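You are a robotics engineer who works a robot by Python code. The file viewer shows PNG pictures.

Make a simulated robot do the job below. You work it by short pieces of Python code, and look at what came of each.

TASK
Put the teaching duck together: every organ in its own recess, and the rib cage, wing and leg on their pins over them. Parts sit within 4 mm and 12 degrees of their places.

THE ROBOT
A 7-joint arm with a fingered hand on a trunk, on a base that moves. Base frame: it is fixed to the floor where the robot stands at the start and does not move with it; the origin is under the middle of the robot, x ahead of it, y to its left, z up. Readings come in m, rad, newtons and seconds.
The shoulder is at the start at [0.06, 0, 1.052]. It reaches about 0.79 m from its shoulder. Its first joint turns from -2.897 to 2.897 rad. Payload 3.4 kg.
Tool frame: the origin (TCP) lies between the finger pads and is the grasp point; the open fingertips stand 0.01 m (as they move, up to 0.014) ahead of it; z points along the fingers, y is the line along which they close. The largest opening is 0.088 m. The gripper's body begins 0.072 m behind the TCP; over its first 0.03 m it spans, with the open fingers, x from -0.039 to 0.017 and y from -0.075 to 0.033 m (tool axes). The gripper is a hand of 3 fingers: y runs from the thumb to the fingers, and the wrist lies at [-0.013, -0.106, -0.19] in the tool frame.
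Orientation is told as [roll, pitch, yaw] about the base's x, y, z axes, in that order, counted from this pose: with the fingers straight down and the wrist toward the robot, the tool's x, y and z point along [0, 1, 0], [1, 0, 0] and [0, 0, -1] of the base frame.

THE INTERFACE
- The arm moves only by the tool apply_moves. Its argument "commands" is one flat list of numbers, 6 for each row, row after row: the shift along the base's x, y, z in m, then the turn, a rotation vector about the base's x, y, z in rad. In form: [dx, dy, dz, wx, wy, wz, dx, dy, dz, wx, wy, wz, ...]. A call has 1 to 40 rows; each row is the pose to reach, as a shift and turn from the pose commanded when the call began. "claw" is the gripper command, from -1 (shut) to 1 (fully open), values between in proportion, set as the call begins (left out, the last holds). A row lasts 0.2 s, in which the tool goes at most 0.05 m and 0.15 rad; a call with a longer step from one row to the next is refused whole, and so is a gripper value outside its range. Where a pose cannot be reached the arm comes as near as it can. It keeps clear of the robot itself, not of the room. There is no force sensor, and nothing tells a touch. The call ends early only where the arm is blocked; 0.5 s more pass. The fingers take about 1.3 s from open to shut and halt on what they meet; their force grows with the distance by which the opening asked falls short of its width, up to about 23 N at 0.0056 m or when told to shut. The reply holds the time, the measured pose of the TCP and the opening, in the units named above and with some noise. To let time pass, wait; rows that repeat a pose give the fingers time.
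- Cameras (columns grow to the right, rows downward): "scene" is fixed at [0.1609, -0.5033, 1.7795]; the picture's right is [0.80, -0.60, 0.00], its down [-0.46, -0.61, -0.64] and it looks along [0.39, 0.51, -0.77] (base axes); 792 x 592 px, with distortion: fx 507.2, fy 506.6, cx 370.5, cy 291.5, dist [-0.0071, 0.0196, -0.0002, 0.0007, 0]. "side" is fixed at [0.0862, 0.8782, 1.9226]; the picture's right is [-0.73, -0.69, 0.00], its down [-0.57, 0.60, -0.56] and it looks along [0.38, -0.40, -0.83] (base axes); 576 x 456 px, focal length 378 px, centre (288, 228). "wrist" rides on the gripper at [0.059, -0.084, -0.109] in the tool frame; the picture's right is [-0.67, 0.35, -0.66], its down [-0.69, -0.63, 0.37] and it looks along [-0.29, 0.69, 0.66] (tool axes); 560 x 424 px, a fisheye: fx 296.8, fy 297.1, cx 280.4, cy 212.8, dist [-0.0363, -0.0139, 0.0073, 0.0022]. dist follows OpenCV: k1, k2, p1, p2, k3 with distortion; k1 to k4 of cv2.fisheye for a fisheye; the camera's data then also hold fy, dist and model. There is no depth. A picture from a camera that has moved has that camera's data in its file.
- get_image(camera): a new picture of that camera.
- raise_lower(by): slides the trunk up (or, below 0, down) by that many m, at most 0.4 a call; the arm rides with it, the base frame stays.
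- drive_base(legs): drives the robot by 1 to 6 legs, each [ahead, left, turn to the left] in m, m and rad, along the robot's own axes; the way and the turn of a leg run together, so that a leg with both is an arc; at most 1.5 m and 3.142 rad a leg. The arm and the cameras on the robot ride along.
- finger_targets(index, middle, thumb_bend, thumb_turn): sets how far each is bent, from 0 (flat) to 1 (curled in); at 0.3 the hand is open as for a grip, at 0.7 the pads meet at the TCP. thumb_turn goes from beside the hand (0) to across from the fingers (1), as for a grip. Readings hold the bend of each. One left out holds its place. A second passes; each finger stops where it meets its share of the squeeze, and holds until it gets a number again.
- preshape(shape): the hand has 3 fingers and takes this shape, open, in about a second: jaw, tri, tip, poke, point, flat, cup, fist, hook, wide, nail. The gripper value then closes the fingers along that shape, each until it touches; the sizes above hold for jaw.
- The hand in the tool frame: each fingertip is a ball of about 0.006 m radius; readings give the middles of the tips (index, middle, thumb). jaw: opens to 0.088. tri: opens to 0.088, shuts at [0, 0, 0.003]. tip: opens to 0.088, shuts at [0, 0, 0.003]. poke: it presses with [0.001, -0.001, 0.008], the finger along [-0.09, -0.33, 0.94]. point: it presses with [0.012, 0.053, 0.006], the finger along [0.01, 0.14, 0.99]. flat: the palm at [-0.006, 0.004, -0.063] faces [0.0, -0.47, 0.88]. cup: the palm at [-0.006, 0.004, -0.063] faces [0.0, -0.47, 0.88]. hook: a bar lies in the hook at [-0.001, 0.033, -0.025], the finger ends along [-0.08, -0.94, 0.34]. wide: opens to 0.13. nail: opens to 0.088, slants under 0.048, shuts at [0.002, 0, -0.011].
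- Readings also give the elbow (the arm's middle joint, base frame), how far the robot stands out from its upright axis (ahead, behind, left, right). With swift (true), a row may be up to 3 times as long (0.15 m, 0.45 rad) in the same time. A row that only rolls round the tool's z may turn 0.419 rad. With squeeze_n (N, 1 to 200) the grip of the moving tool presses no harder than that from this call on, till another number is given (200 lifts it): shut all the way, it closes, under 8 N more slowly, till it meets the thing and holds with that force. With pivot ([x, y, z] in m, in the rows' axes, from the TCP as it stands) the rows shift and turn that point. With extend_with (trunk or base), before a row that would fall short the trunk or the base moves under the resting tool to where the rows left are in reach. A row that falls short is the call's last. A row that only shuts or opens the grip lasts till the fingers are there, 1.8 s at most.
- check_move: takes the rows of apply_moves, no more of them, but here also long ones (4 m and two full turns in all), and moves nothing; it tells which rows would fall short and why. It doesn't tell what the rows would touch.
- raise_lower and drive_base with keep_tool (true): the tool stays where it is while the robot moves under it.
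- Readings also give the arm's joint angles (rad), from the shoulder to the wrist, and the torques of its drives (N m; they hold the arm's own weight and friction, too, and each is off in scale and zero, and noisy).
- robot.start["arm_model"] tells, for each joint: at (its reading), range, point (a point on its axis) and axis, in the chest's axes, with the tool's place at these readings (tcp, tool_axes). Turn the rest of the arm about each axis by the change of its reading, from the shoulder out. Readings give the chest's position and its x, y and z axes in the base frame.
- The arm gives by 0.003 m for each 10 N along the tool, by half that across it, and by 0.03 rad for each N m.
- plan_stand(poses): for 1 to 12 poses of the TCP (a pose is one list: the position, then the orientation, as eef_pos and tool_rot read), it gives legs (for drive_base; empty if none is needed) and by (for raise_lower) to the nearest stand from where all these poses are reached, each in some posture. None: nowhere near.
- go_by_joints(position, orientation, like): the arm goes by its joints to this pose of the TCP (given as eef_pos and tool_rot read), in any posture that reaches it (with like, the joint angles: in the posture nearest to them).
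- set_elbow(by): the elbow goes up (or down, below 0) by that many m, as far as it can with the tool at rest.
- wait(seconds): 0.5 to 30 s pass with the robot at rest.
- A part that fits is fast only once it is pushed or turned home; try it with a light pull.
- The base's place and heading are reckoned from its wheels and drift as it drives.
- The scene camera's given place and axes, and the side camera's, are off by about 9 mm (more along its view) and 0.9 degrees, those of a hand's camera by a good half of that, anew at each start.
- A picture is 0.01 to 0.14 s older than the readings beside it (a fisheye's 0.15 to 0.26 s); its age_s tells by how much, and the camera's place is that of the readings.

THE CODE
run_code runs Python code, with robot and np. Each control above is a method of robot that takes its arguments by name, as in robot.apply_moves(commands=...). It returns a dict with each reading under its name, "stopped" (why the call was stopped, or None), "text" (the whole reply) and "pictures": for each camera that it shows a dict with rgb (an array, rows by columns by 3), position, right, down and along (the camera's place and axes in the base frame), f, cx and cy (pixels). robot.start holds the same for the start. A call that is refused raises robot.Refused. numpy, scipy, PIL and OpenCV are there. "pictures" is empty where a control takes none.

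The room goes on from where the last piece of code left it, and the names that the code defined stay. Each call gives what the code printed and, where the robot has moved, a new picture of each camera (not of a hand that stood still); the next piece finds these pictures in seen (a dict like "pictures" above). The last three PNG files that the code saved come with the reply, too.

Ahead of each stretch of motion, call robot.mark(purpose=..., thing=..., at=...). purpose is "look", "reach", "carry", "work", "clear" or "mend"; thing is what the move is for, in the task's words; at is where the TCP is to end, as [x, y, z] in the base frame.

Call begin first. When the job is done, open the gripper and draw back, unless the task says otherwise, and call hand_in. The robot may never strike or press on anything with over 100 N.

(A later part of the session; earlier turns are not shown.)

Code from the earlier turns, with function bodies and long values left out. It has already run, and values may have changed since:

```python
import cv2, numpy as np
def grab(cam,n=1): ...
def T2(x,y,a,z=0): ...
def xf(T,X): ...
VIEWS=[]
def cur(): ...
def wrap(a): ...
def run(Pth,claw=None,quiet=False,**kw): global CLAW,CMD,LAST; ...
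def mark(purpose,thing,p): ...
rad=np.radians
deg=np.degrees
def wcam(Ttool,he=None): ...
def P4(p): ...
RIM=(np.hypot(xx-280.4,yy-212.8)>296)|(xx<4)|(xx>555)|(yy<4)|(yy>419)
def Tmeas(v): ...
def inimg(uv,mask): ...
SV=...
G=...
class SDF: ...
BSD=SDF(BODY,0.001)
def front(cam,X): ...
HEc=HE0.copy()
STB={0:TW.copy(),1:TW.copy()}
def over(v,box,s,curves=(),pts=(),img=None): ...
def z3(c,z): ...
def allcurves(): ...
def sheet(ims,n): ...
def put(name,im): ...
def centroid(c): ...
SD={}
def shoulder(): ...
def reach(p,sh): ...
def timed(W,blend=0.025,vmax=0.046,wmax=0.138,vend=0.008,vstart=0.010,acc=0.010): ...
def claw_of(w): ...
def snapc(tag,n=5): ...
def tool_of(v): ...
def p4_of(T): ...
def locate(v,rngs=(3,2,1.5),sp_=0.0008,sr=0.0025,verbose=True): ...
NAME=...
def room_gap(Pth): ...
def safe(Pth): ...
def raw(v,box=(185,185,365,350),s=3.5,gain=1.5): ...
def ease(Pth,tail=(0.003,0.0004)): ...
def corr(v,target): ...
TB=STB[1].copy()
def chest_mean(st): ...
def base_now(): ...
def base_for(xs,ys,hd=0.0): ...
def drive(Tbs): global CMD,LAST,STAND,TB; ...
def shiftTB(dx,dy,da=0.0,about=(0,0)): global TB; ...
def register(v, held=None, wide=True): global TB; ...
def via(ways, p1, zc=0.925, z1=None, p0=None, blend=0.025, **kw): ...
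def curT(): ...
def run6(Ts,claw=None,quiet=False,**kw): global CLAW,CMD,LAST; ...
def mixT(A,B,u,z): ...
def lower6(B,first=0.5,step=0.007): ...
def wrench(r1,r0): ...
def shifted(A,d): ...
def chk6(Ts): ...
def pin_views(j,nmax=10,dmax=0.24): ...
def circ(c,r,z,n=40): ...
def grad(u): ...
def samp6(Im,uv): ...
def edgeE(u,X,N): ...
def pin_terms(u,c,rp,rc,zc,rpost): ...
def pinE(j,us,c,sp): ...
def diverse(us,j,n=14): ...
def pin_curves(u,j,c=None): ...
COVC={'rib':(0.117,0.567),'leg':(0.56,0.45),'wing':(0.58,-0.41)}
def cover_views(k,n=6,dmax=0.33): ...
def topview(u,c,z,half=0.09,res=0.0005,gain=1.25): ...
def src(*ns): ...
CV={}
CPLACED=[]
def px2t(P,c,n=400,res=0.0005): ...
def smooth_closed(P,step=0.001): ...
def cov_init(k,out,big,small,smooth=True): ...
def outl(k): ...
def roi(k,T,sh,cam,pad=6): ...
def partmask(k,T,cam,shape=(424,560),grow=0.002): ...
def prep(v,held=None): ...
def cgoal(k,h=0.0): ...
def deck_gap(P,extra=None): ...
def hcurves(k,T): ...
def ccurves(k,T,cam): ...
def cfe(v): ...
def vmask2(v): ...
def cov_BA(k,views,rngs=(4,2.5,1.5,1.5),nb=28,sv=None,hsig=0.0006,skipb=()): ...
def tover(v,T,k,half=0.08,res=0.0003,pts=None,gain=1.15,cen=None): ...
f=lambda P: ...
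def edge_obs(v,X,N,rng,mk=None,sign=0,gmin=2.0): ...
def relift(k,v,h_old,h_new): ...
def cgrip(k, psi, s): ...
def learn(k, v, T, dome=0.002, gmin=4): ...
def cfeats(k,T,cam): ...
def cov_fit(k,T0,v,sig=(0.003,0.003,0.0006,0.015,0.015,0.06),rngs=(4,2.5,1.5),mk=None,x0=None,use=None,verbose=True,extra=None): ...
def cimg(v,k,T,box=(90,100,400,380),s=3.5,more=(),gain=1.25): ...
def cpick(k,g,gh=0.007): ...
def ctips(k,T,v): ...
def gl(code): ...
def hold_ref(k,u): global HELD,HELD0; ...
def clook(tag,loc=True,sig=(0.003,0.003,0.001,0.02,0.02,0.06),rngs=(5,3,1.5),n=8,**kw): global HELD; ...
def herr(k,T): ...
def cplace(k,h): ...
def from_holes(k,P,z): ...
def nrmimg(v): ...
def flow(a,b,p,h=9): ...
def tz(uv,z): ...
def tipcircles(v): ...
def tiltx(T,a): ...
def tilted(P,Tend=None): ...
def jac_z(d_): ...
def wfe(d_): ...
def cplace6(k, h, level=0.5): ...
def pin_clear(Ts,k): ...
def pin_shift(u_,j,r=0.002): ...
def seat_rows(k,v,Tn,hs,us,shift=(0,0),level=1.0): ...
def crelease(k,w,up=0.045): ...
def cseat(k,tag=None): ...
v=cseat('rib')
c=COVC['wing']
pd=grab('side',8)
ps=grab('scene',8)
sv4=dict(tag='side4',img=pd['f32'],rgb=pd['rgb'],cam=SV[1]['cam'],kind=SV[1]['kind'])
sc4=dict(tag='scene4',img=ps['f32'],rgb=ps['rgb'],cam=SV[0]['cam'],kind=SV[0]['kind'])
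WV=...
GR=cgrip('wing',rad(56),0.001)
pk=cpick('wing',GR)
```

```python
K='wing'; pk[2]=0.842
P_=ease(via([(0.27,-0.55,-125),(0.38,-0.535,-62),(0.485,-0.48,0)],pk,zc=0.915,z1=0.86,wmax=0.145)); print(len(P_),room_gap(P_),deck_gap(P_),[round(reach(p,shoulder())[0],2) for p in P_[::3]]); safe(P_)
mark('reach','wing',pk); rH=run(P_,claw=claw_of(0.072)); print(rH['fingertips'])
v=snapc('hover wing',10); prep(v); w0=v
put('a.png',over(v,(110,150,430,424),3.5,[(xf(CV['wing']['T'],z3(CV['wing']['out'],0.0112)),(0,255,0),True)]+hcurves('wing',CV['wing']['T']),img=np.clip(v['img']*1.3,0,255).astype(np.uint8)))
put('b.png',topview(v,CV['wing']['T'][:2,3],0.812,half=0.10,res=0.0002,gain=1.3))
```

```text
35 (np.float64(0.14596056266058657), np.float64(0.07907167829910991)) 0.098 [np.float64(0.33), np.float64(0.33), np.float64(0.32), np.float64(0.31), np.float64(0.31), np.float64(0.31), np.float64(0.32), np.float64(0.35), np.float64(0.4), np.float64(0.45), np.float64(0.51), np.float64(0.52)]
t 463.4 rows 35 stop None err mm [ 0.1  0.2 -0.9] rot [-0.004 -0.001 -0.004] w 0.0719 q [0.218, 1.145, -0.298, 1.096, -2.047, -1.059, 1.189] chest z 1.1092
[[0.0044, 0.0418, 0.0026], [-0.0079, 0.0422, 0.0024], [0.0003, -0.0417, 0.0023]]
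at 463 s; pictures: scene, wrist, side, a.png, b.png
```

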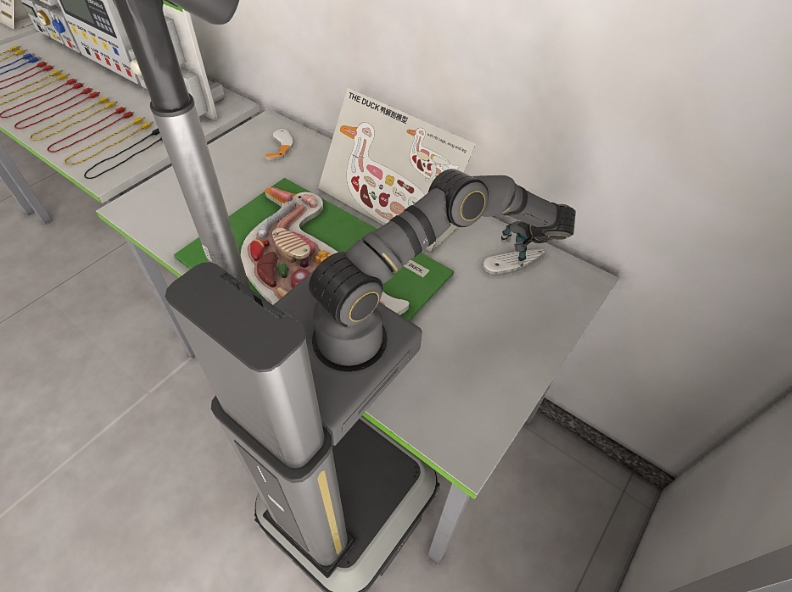

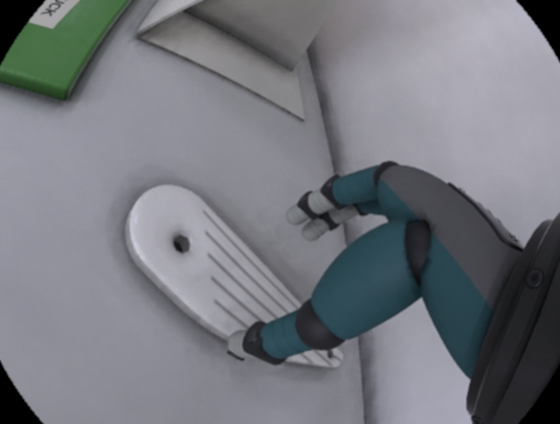

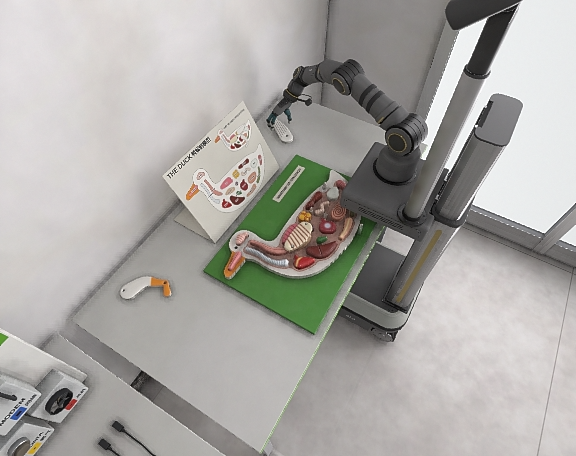

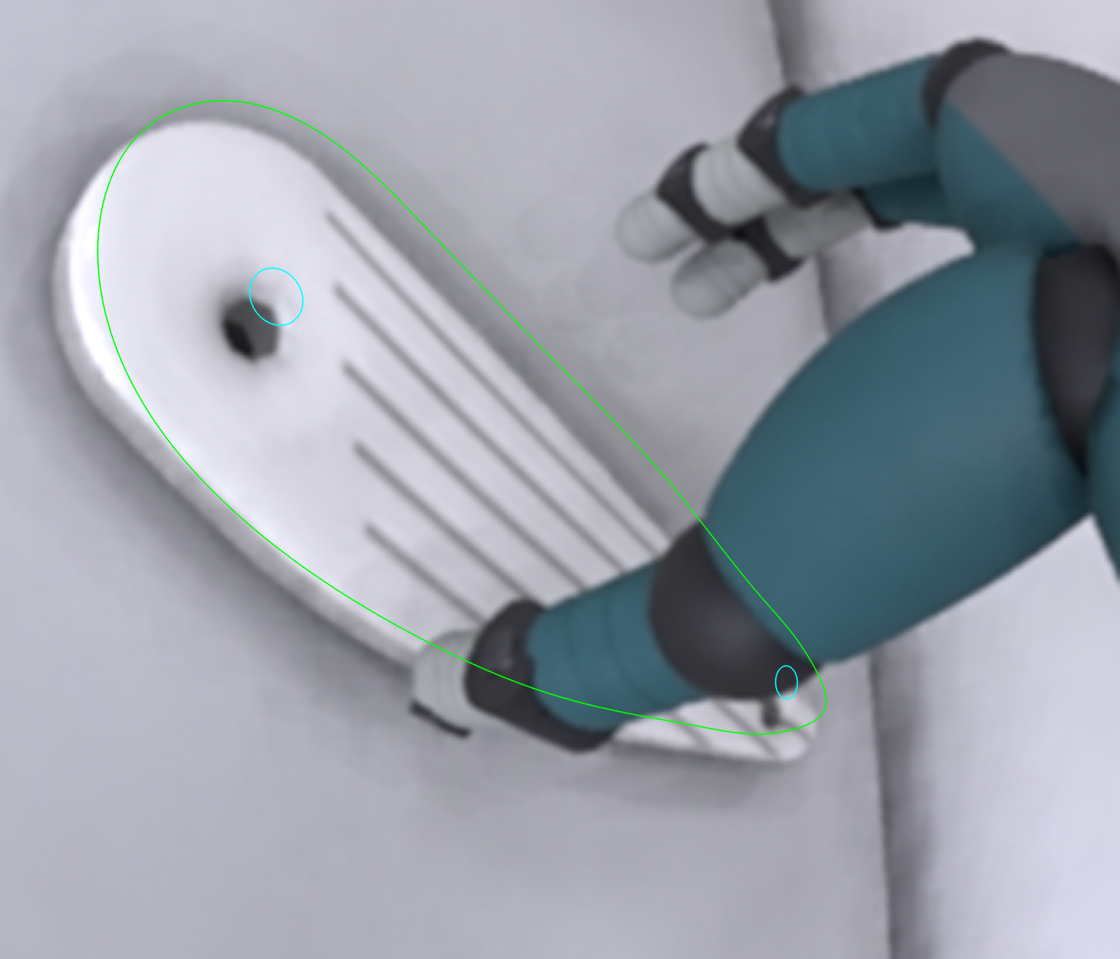

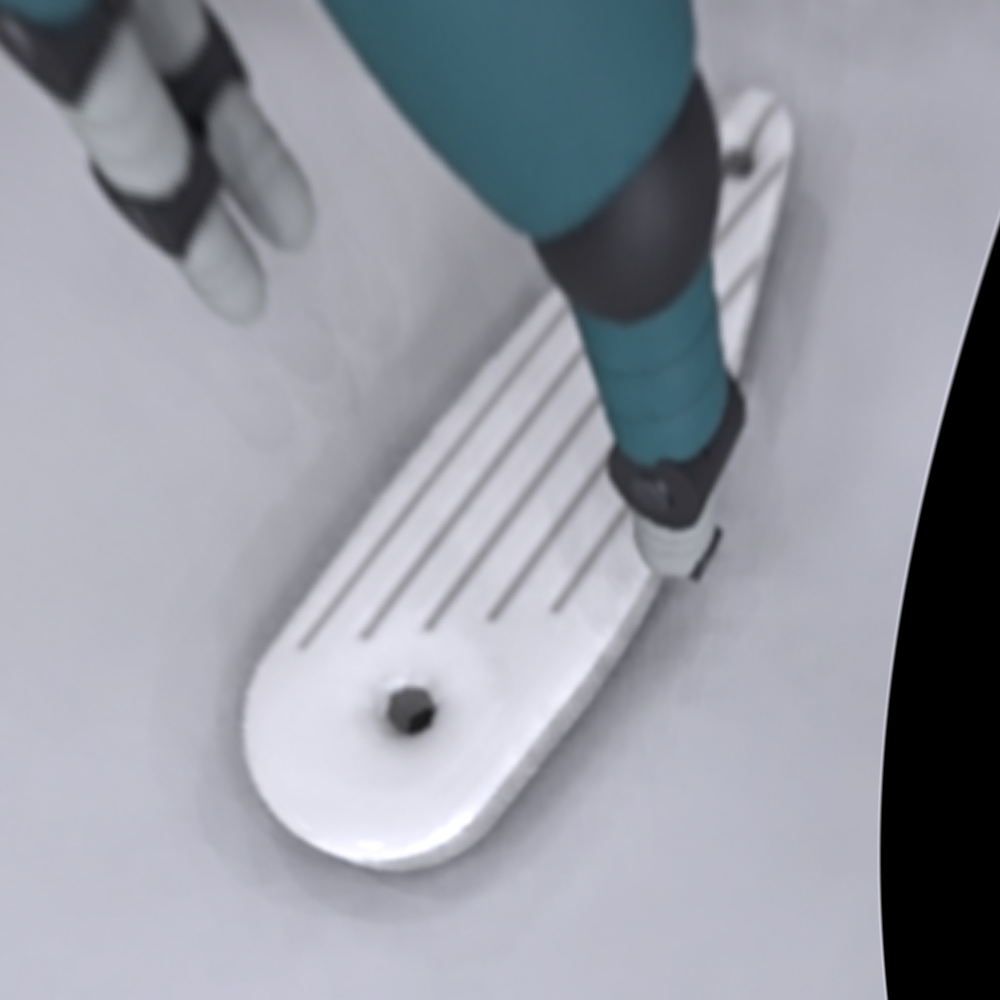

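```python
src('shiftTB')
c=CV['wing']['T'][:2,3].copy(); Hold=xf(CV['wing']['T'],z3(CV['wing']['holes'],0))[:,:2]; fw=lambda P:px2t(P,c,1000,0.0002)
Hn=fw([(411,710),(737,160)]); print('old-new holes',((Hold-Hn)*1e3).round(1))
outn=fw([(760,88),(785,105),(793,140),(783,200),(762,290),(738,385),(700,480),(650,575),(595,660),(535,742),(480,808),(430,846),(375,861),(318,850),(272,815),(248,760),(246,705),(262,660),(320,580),(385,495),(460,400),(550,290),(640,195),(722,115)])
cam0=w0['cam'].copy(); a_,d_=register(w0); camr=w0['cam']; 
put('a.png',over(w0,(0,0,280,200),3.5,list(allcurves())))
w0['cam']=cam0
```

```text
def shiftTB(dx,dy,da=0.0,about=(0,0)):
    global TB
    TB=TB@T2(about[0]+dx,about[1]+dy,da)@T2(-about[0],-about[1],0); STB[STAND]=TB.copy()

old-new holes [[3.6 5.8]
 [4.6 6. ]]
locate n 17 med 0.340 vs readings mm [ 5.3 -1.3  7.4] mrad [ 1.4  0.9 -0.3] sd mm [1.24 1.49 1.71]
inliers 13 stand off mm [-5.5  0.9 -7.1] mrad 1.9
at 463 s; pictures: a.png
```

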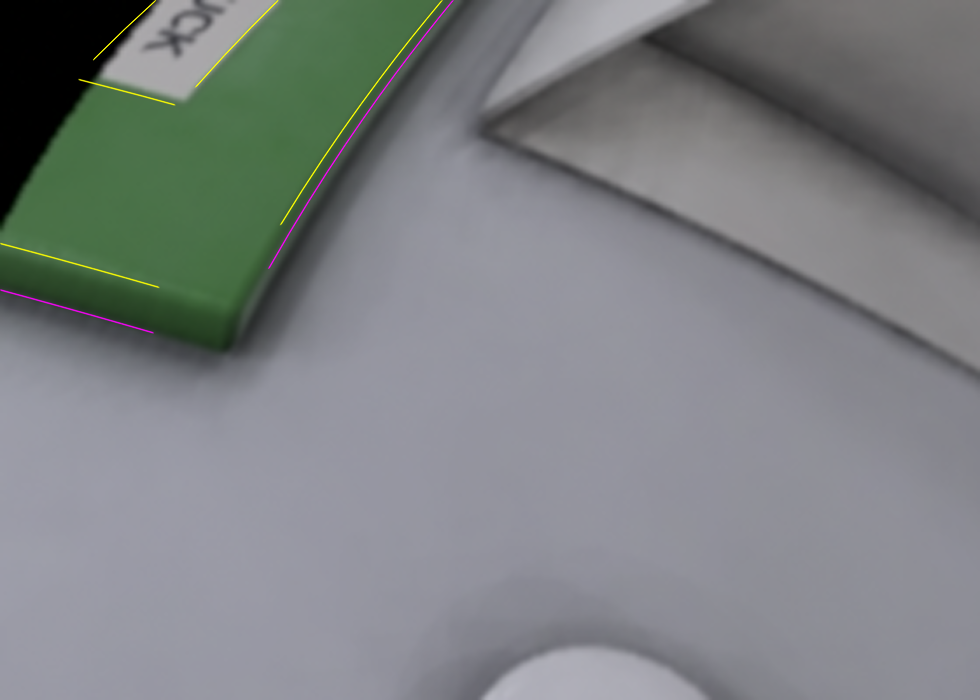

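```python
shiftTB(-0.0043,-0.0059); w0['cam']=wcam(np.linalg.inv(TB)@Tmeas(w0),HEc); print(w0['cam'].C-cam0.C,shoulder(),cur()); prep(w0)
cov_init('wing',outn+[0.0043,0.0059],*(Hn+[0.0043,0.0059])); CV['wing'].update(h0=0.0112,hz=np.array([0.012,0.0118]),rh=np.array([0.0046,0.0036]))
WVs=[w0,VIEWS[28],VIEWS[27],sc4,sv4]
xs,Ob=cov_BA('wing',WVs,rngs=(2.5,1.5,1.5),nb=30,skipb=(1,2,3,4))
put('a.png',np.hstack([tover(u_,CV['wing']['T']@T2(*xs[i]),'wing',half=0.10,res=0.0003,pts=np.vstack([o[3] for o in Ob if o[0]==i]),cen=CV['wing']['T'][:2,3],gain=1.2) for i,u_ in enumerate(WVs) if i in(0,3)]))
print(centroid(CV['wing']['out']),CV['wing']['T'][:3,3])
for psi in(52,54,56,58):
    for s in(-0.002,0.002,0.006): g=cgrip('wing',rad(psi),s); print(psi,s,'w %.1f'%(g['w']*1e3),'dy %.1f'%(g['dy']*1e3),g['ang'].round(0))
```

```text
[0.0043 0.0059 0.    ] [ 0.0524 -0.297   1.1095] [ 0.5769 -0.4018  0.842   0.9774]
h0 11.2 holes [[-38.8, 22.2], [69.9, -42.7]] r [4.9 3.4] z [11.9 11.9] spacing 126.7 sd [0.15 0.17 0.14 0.7  0.29 0.06 0.2  0.29 0.57] med 0.07
views [[0.0, 0.0, -0.0], [-2.2, -1.2, 0.2], [-1.8, -0.7, 0.2], [-0.6, -0.2, -0.1], [-2.2, 0.8, 0.2]]
[-0.0006  0.0006] [ 0.5747 -0.4064  0.8008]
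52 -0.002 w 52.3 dy 0.2 [-1. -2. -8.]
52 0.002 w 52.9 dy 0.2 [-0. -1. -7.]
52 0.006 w 53.4 dy 0.1 [ 0. -1. -6.]
54 -0.002 w 52.1 dy 0.7 [-2. -4. -6.]
54 0.002 w 52.7 dy 0.6 [-2. -3. -5.]
54 0.006 w 53.2 dy 0.6 [-2. -3. -4.]
56 -0.002 w 52.0 dy 1.2 [-4. -5. -5.]
56 0.002 w 52.6 dy 1.1 [-4. -5. -3.]
56 0.006 w 53.1 dy 1.0 [-4. -5. -2.]
58 -0.002 w 52.0 dy 1.7 [-6. -7. -3.]
58 0.002 w 52.6 dy 1.6 [-6. -7. -2.]
58 0.006 w 53.1 dy 1.5 [-5. -7. -0.]
at 463 s; pictures: a.png
```

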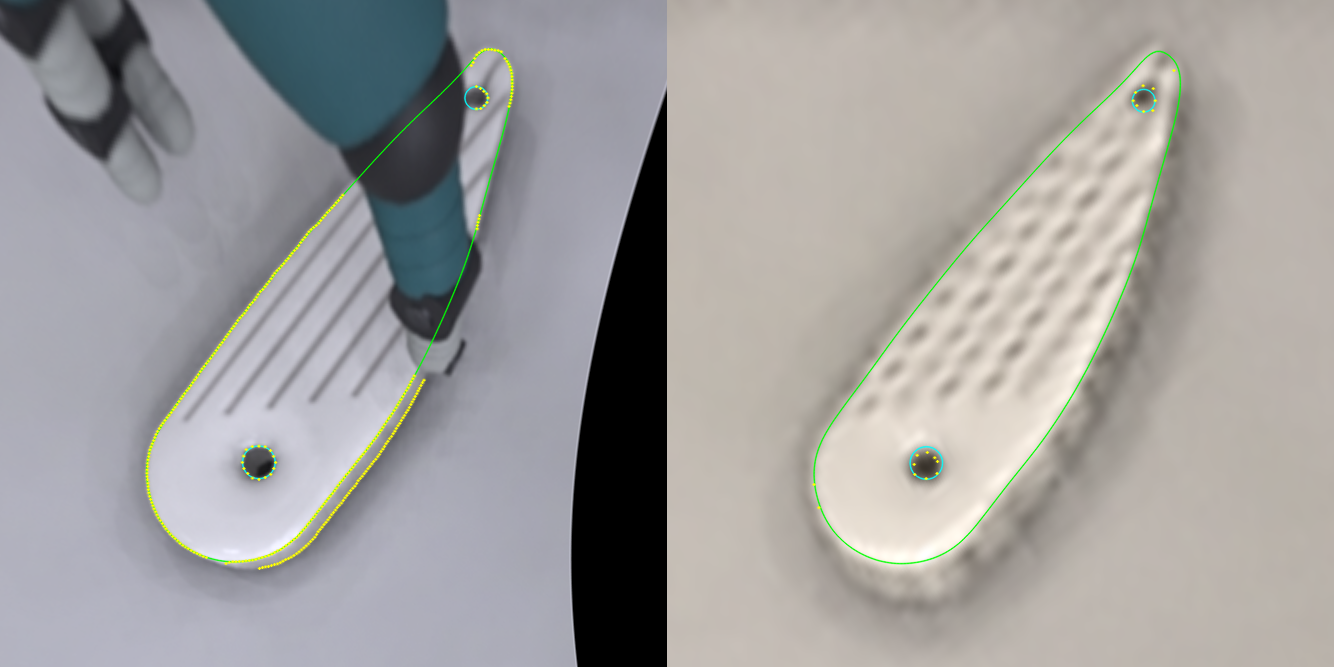

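```python
CV['wing']['holes'][1]+=[0.0010,-0.0003]; CV['wing']['hz'][1]-=0.0007; CV['wing']['tex']=learn('wing',w0,CV['wing']['T'],gmin=3); CV['wing']['wtex']=0.3; w0['Tn']=CV['wing']['T'].copy()
GR=cgrip('wing',rad(52.5),0.0055); pk=cpick('wing',GR); tg=corr(w0,pk); tg[2]=0.8098; print(ctips('wing',CV['wing']['T'],w0),tg,cur())
B=tiltx(P4(tg),rad(-1.1)); Ts=lower6(B); assert chk6(Ts).startswith('every'); mark('reach','wing',tg); r1=run6(Ts); print(wrench(r1,rH)[0],r1['fingertips'])
u=snapc('open wing',8); prep(u,('wing',CV['wing']['T']))
T=cov_fit('wing',CV['wing']['T'],u,sig=(0.003,0.003,0.002,0.006,0.006,0.02),rngs=(4,2.5,1.5)); print('tips',*ctips('wing',T,u)); uo=u
put('a.png',cimg(u,'wing',T,box=(110,140,400,400),s=3.5))
```

```text
(array([16.3, 17.7,  2.1]), array([37.8, 38. , 38.4])) [ 0.5696 -0.4044  0.8098  0.9195] [ 0.5769 -0.4018  0.842   0.9774]
t 465.0 rows 6 stop None err mm [ 1.4 -1.  -0.5] rot [-0.002 -0.004  0.003] w 0.0719 chest z 1.1092
[1.6 0.4 1.4] [[0.0044, 0.0418, 0.0026], [-0.0079, 0.0422, 0.0024], [0.0002, -0.0423, 0.0032]]
cov_fit wing d mm [ 0.15 -1.59  1.23] deg [ 0.16 -0.13  0.17] {0: (257, 0.33), 1: (80, 0.11), 2: (16, 0.42), 3: (16, 0.54), 4: (823, 0.17)} sd [0.06 0.08 0.14 0.1  0.14 0.08]
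tips [10.2 10.8  8.5] [5.3 5.5 3.5]
at 465 s; pictures: scene, wrist, side, a.png
```

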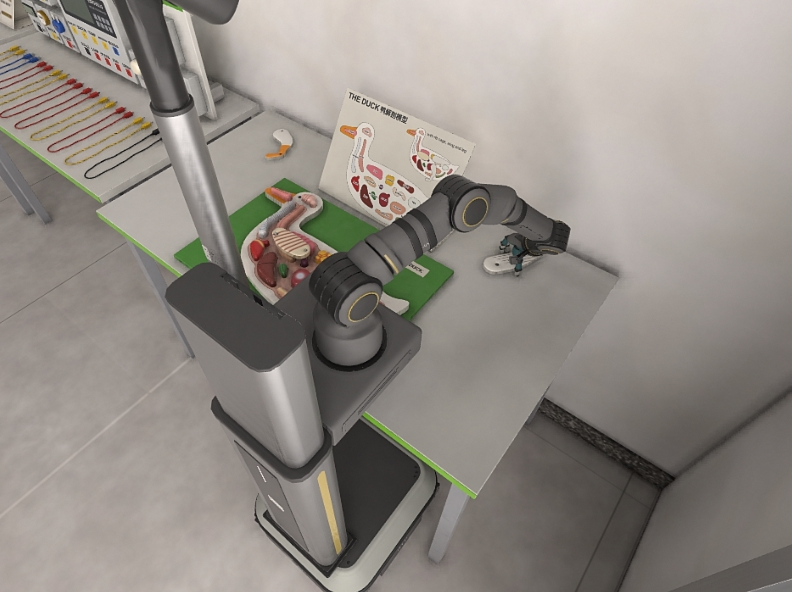

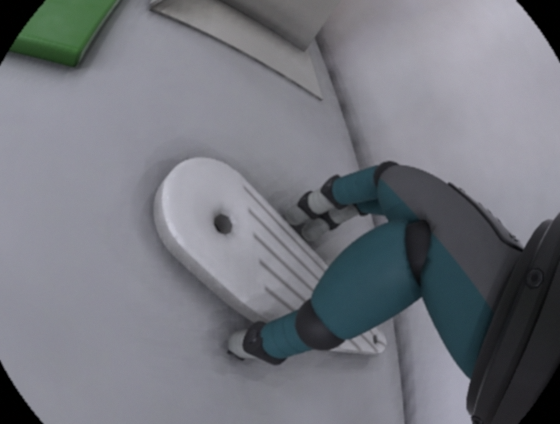

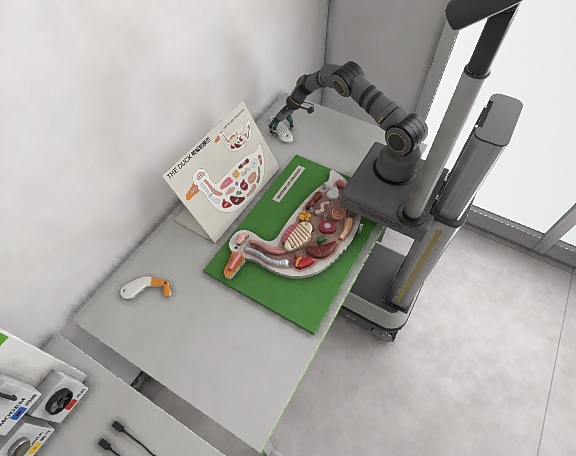

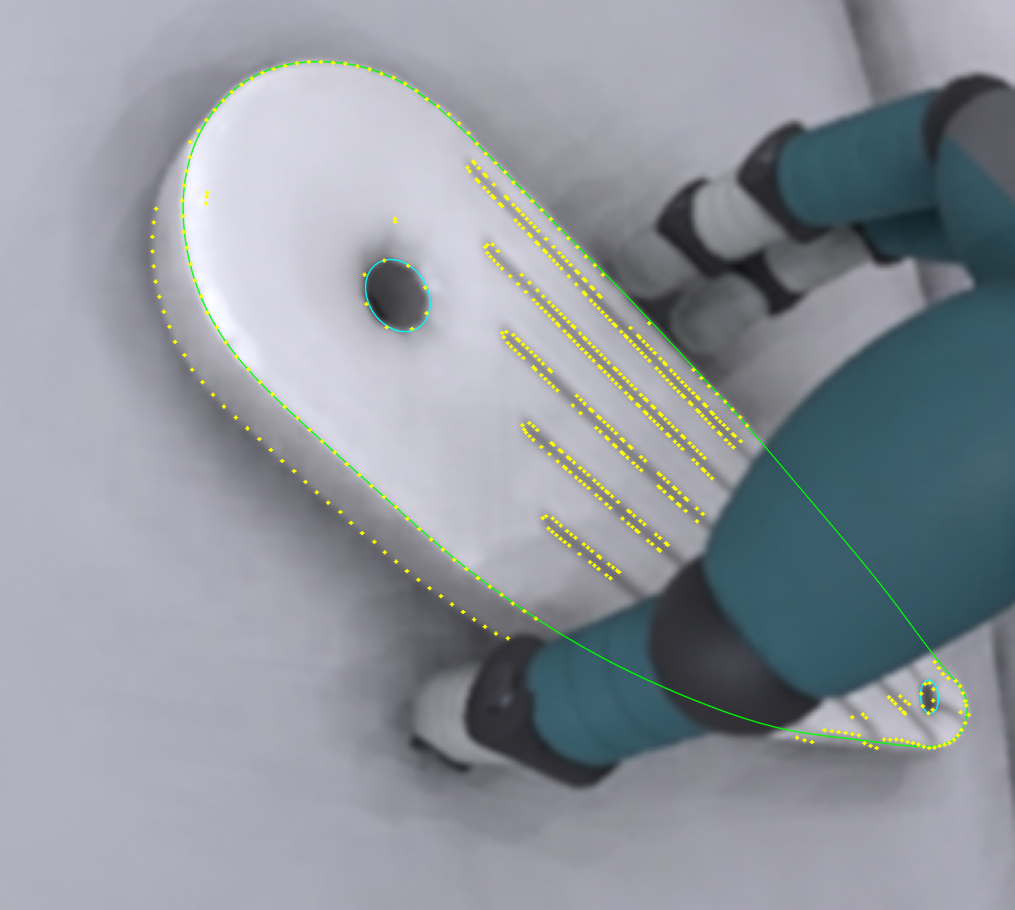

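```python
r2=run6([curT()]*3,claw=-1,squeeze_n=200); print(r2['fingertips'],r2['bend'],wrench(r2,r1)[0])
u=snapc('grip wing',8); prep(u,('wing',CV['wing']['T']))
T=cov_fit('wing',uo['Tn'],u,sig=(0.003,0.003,0.001,0.01,0.01,0.06),rngs=(7,4,2.5,1.5),use=(0,1,2,3)); T=cov_fit('wing',T,u,sig=(0.003,0.003,0.001,0.01,0.01,0.06),rngs=(1.5,1.5)); gp_=ctips('wing',T,u); print('tips',*gp_); ug=u
assert r2['width']>0.035 and gp_[1].max()<8
CV['wing']['T']=T; HELD=np.linalg.inv(tool_of(u))@T; HELD0=HELD.copy(); A=curT(); mark('carry','wing',cplace('wing',0.026))
r=run6([shifted(A,[0,0,z]) for z in(0.003,0.008,0.0125,0.013)]); print(r['fingertips'],r['bend'],r['joint torques'])
va=clook('lift wing',loc=False,rngs=(3,1.5,1.5))
put('a.png',np.hstack([raw(w_,box=(140,145,400,375),s=2.6,gain=1.3) for w_ in(ug,va)]))
```

```text
t 466.2 rows 3 stop None err mm [ 1.2 -1.5 -0.1] rot [-0.004 -0.004  0.003] w 0.0498 chest z 1.1092
[[0.0056, 0.0297, 0.0032], [-0.0089, 0.0289, 0.0032], [0.0004, -0.0347, 0.0017]] [0.48, 0.49, 0.46, 1.0] [-1.4 -1.2  0.9]
cov_fit wing d mm [-0.29 -2.06 -0.04] deg [ 0.16 -0.29  0.65] {0: (240, 0.29), 1: (69, 0.09), 2: (16, 0.32), 3: (16, 0.49)} sd [0.06 0.09 0.17 0.13 0.17 0.09]
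cov_fit wing d mm [-0.01 -0.05  0.25] deg [-0.06  0.12  0.16] {0: (240, 0.28), 1: (69, 0.1), 2: (16, 0.41), 3: (16, 0.45), 4: (684, 0.14)} sd [0.06 0.08 0.14 0.12 0.15 0.08]
tips [ 0.2 -0.6 -1.2] [4.8 4.8 5.7]
t 467.3 rows 4 stop None err mm [ 0.7 -0.2 -0.7] rot [-0.001 -0.003  0.003] w 0.0431 chest z 1.1091
[[0.0053, 0.0287, 0.0029], [-0.0087, 0.0282, 0.003], [0.0001, -0.0321, 0.0025]] [0.5, 0.5, 0.52, 1.0] [0.11, -14.04, -1.28, -4.17, 0.55, -0.5, 0.07]
cov_fit wing d mm [-0.08  0.21 -0.15] deg [ 0.44  0.22 -1.12] {0: (239, 0.35), 1: (70, 0.1), 2: (16, 0.43), 3: (16, 0.5), 4: (687, 0.14)} sd [0.06 0.09 0.15 0.12 0.16 0.08]
in hand since grip: mm [0.3 0.2 0.2] deg [-0.2  0.4  1.1] tips [-1.2 -1.4 -3.4] [5.  5.1 5.2]
at 467 s; pictures: scene, wrist, side, a.png
```

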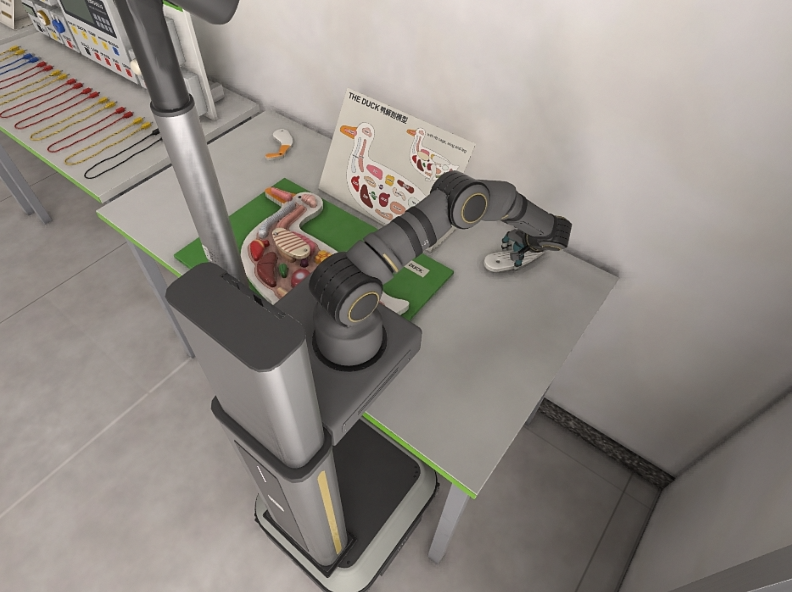

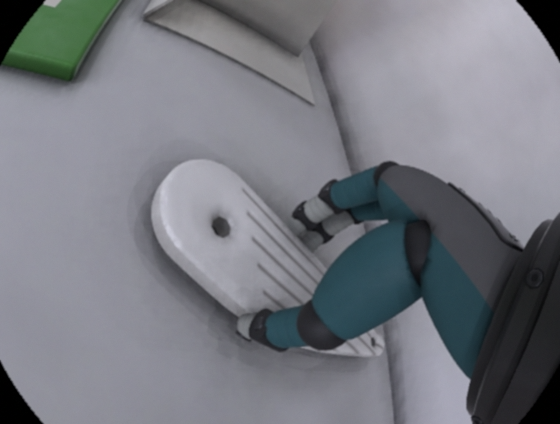

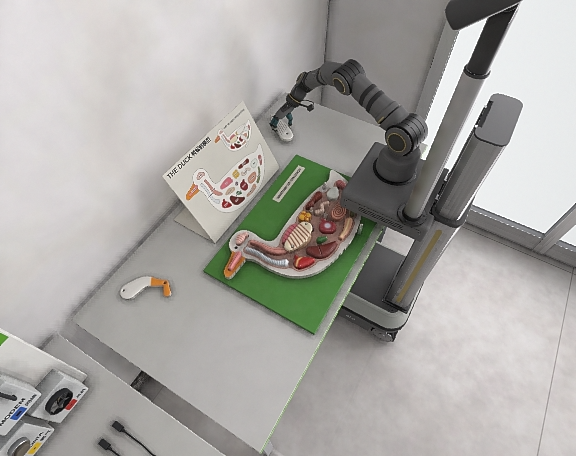

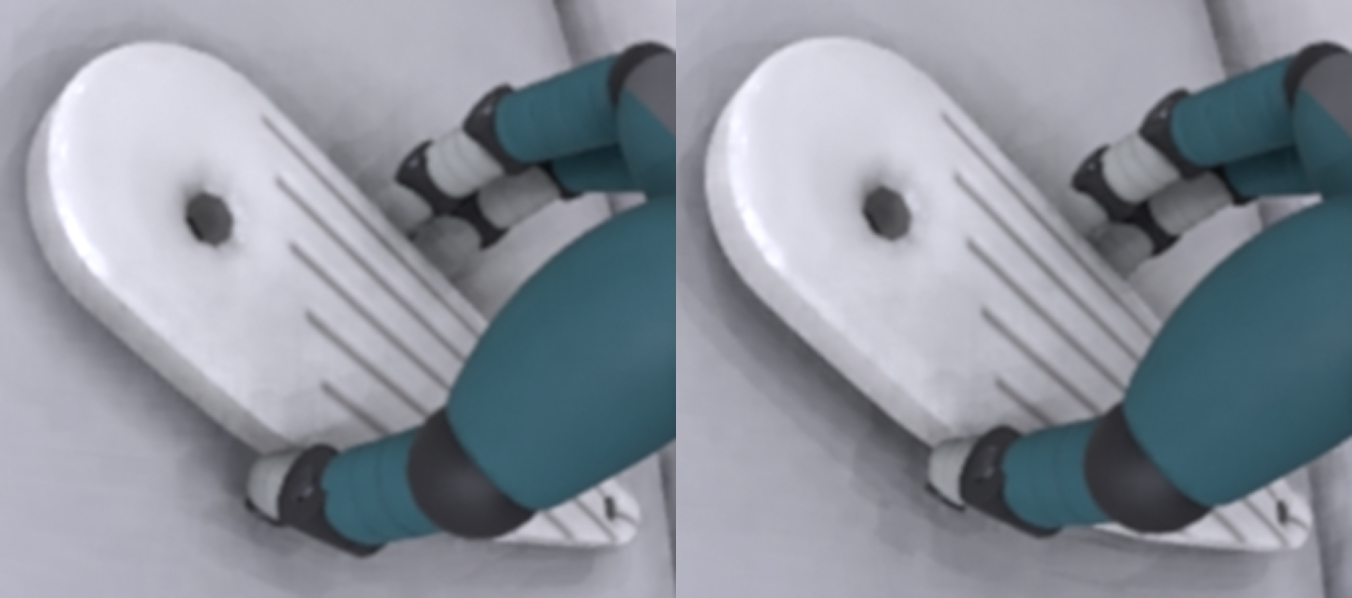

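```python
pl=cplace('wing',0.026); print(pl,reach(pl,np.array([-0.085,-0.297,1.109])))
s_=shoulder(); r=drive([base_for(-0.085,s_[1])]); print(r['fingertips'],r['bend'],cur())
vb=clook('backed wing',loc=False,rngs=(5,3,1.5,1.5))
put('a.png',over(vb,(0,0,560,424),2,list(allcurves())))
```

```text
[ 0.2501 -0.1027  0.8861 -0.0052] (np.float64(0.2942866072760782), np.float64(-0.6765022636277189), np.float64(0.6712893812989446))
legs [[-0.137, -0.002, 0.01]] stop None t 468.9 ride-along vs reading mm [ 1.  -0.6  0.9] [0.628, 0.275, 0.276, 0.275]
shoulder [-0.0866 -0.2969  1.1098]
[[0.0053, 0.0287, 0.0029], [-0.0087, 0.0282, 0.003], [0.0001, -0.0321, 0.0025]] [0.5, 0.5, 0.52, 1.0] [ 0.4324 -0.4003  0.8228  0.9281]
cov_fit wing d mm [ 0.07  0.   -0.02] deg [-0.05  0.02  0.16] {0: (237, 0.36), 1: (69, 0.09), 2: (16, 0.4), 3: (16, 0.47), 4: (690, 0.15)} sd [0.06 0.09 0.15 0.12 0.16 0.08]
in hand since grip: mm [0.3 0.2 0.2] deg [-0.2  0.4  1. ] tips [-1.2 -1.4 -3.4] [5.1 5.1 5.2]
at 469 s; pictures: scene, wrist, side, a.png
```

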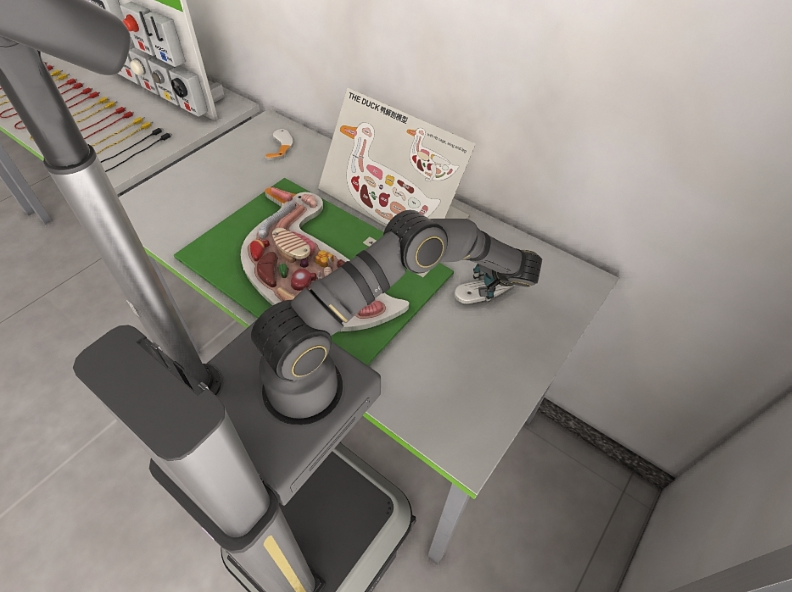

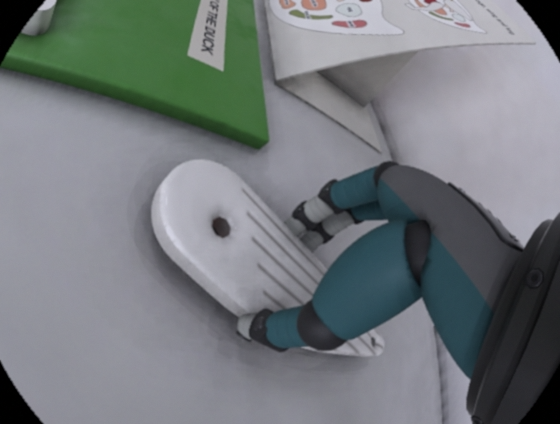

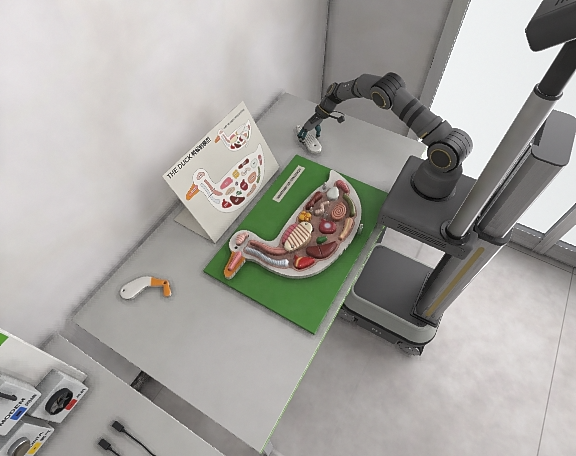

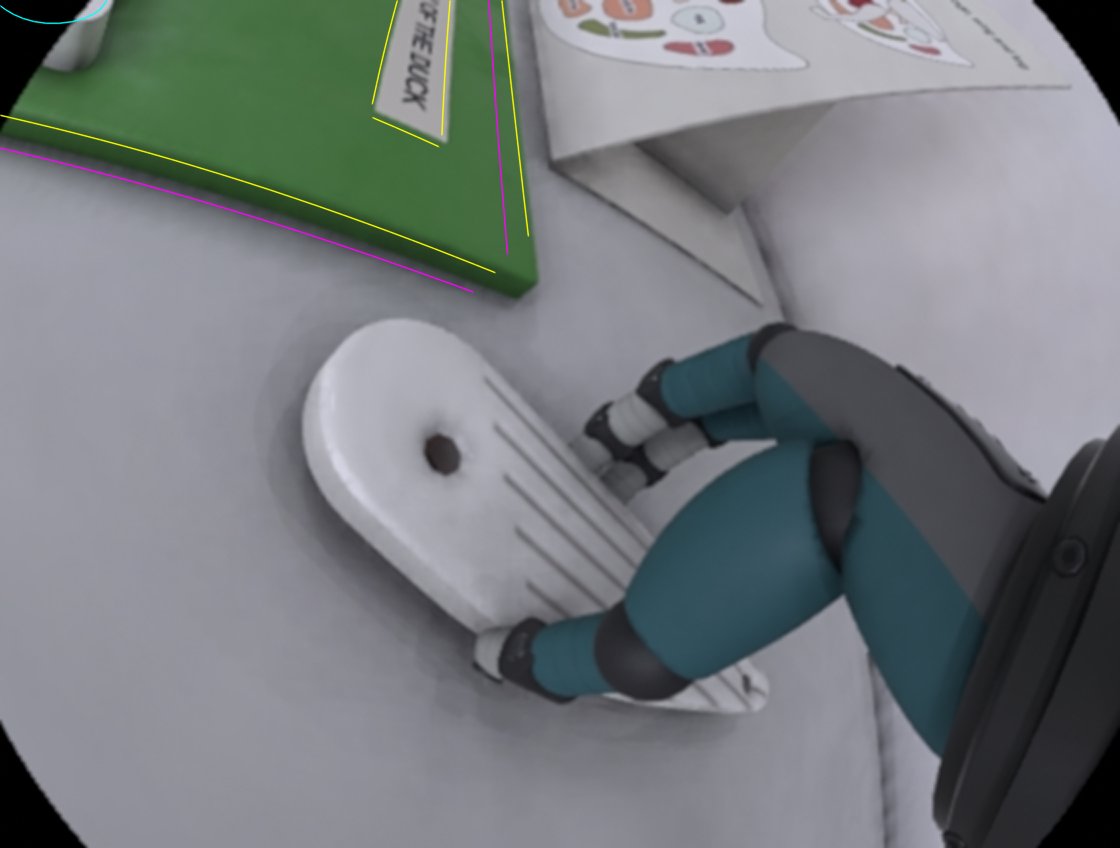

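```python
def reg2(v,held=None,apply=False,s0=0.005,rngs=(6,4,2.5,1.5)):
    SP=np.array([s0,s0,0.0008]); SR=np.array([0.0025,0.0025,0.006])
    for rg in(rngs,(2,1.5)):
        prep(v,None if held is None else (K,tool_of(v)@held)); locate(v,rg,sp_=SP,sr=SR,verbose=rg!=rngs)
    a=p4_of(tool_of(v)); b=p4_of(np.linalg.inv(TB)@Tmeas(v)); d=b-a; d[3]=wrap(d[3]); print('stand off mm',(d[:3]*1e3).round(1),'mrad %.1f'%(d[3]*1e3))
    if apply: shiftTB(d[0],d[1],d[3],about=a[:2]); print('now',(p4_of(np.linalg.inv(TB)@Tmeas(v))-a).round(4))
    return d
d_=reg2(vb,HELD)
put('a.png',over(vb,(0,0,300,180),3.5,list(allcurves())))
```

```text
locate n 53 med 0.157 vs readings mm [-0.6 -2.8 -0.9] mrad [-1.8  0.4  5.4] sd mm [0.75 0.63 0.62]
stand off mm [0.6 2.8 0.9] mrad -5.4
at 469 s; pictures: a.png
```

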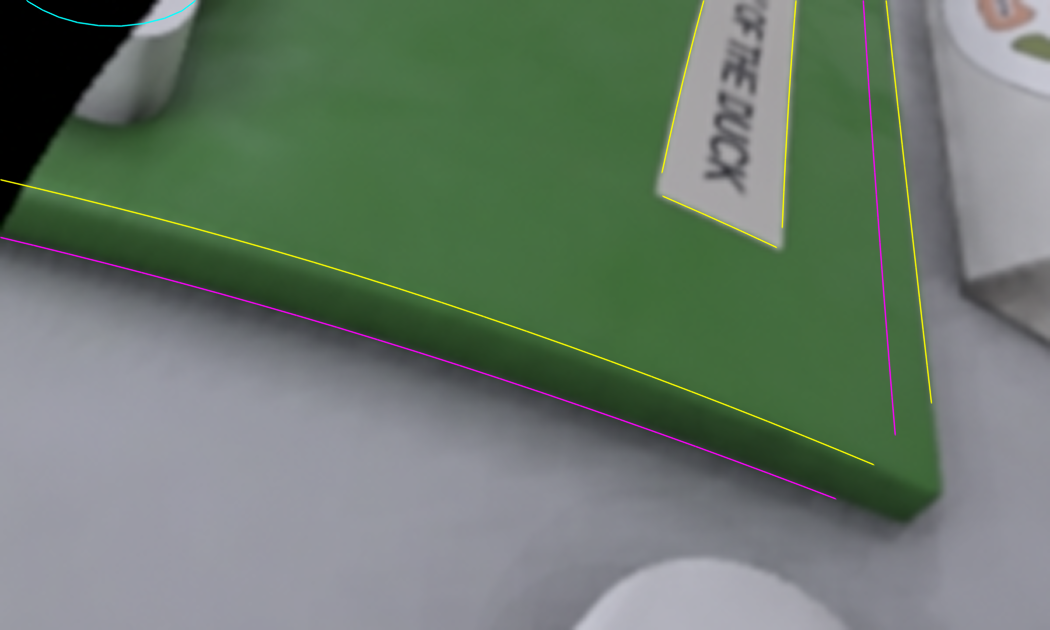

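```python
shiftTB(d_[0],d_[1],d_[3]*0.8,about=cur()[:2])
BS=SDF(G['BODY']) if 'BODY' in G and hasattr(G['BODY'],'shape') else None
def ground_clear(Ts,k):
    X0=xf(HELD,z3(CV[k]['out'][::4],0)); m=[]
    for T in Ts:
        X=xf(T,X0); onb=(X[:,0]>0.02)&(X[:,0]<0.452)&(np.abs(X[:,1])<0.316); g=np.where(onb,0.815,0.801); g=np.where(BSD(X[:,:2])<0.008,0.853,g)
        for j in CPLACED: g=np.where(SD[j](xf(np.linalg.inv(CV[j]['T']),X)[:,:2])<0.005,0.868,g)
        m.append((X[:,2]-g).min())
    return (np.array(m)*1e3).round(0)
Te=cplace6('wing',0.027); pl=p4_of(Te); p0=cur(); print(pl,p0)
W=np.array([p0,[0.405,-0.345,0.850,rad(42)],[0.35,-0.245,0.878,rad(24)],[0.285,-0.145,0.893,rad(7)],[pl[0]+0.004,pl[1]-0.004,0.893,pl[3]],pl]); W[:,3]=np.unwrap(W[:,3])
P_=ease(timed(W,blend=0.02,vmax=0.026,wmax=0.078,vstart=0.005,acc=0.004,vend=0.005),tail=(0.0015,0.0003)); Ts=tilted(P_,Te); print(len(P_),room_gap(P_),'pins',pin_clear(Ts,'wing'),ground_clear(Ts,'wing'),(np.diff(P_[:,2])*1e3).round(0)); print(chk6(Ts)[:200])
```

```text
[ 0.25   -0.1026  0.8872 -0.0079] [ 0.4318 -0.4031  0.8228  0.9324]
21 (np.float64(0.09044700185416318), np.float64(0.22287272904131047)) pins 8.7 [16. 20. 25. 20. 27. 33. 39. 45. 50. 55. 58. 24. 27. 30. 32. 32. 31. 28. 26. 26. 26.] [ 4.  5.  7.  8.  7.  6.  6.  6.  5.  3.  3.  3.  3.  2.  0. -1. -3. -2. -0. -0.]
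every row is in reach
fingertips at the last pose, as now bent (base frame): [[0.63, 0.217, 0.884], [0.633, 0.204, 0.884], [0.572, 0.2, 0.883]]
at 469 s; pictures: scene, wrist, side
```

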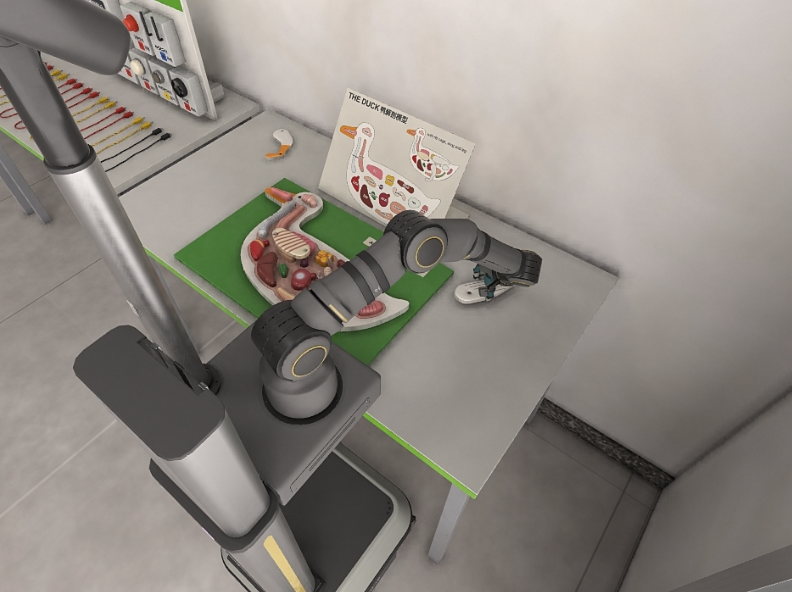

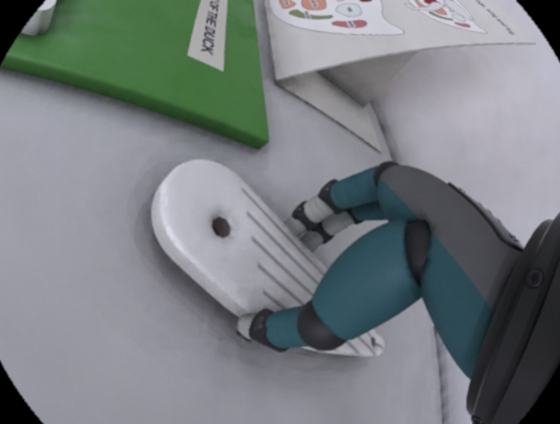

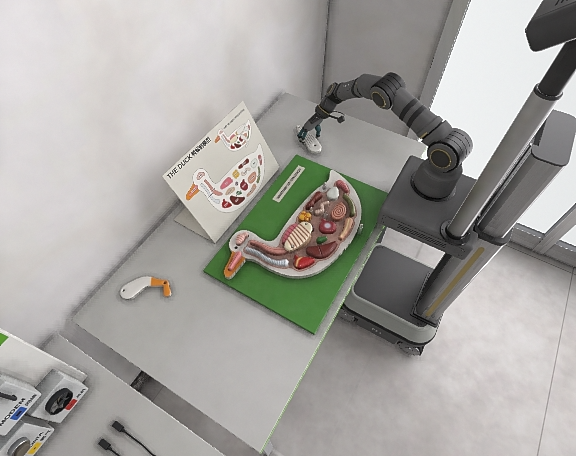

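```python
mark('carry','wing',pl); rh=run6(Ts); print(rh['fingertips'],rh['bend'],rh['joint angles']); assert rh['width']>0.03
v=clook('hover wing pins',loc=False,sig=(0.003,0.003,0.002,0.05,0.05,0.06),rngs=(6,4,2.5,1.5)); d_=reg2(v,HELD,s0=0.003,rngs=(4,2.5,1.5)); v['Tn']=tool_of(v)@HELD; print(*herr('wing',v['Tn'])); vh=v
pc=sum([pin_curves(v,j) for j in ('wing1','wing2','leg1','leg2')],[])
put('a.png',cimg(v,'wing',v['Tn'],box=(90,110,420,400),s=3.3,more=pc,gain=1.1))
put('b.png',over(v,(0,0,560,424),2.2,list(allcurves())+pc))
```

```text
t 473.4 rows 21 stop None err mm [ 1.3  1.  -0.5] rot [-0.003 -0.004  0.006] w 0.0427 chest z 1.1095
[[0.0053, 0.0287, 0.0029], [-0.0097, 0.028, 0.0036], [0.0001, -0.0321, 0.0025]] [0.5, 0.5, 0.52, 0.99] [-1.576, 0.62, -0.937, 2.295, 0.162, -0.012, 0.695]
cov_fit wing d mm [ 0.22  0.13 -0.18] deg [-0.22 -0.29  0.85] {0: (232, 0.33), 1: (68, 0.09), 2: (16, 0.29), 3: (15, 0.41), 4: (680, 0.15)} sd [0.09 0.05 0.15 0.09 0.18 0.08]
in hand since grip: mm [0.3 0.5 0.4] deg [-0.5  0.2  0.1] tips [-1.3 -1.9 -3.2] [5.1 4.5 5.5]
locate n 81 med 0.065 vs readings mm [-1.4  0.6  0.3] mrad [ 0.1 -0.4  3.4] sd mm [0.24 0.7  0.42]
stand off mm [ 1.4 -0.6 -0.3] mrad -3.4
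holes-pins mm [[-0.7, 0.6], [2.1, 1.5]] over collar [26.1 26.8] tilt [-0.2 -0.7]
at 473 s; pictures: scene, wrist, side, a.png, b.png
```

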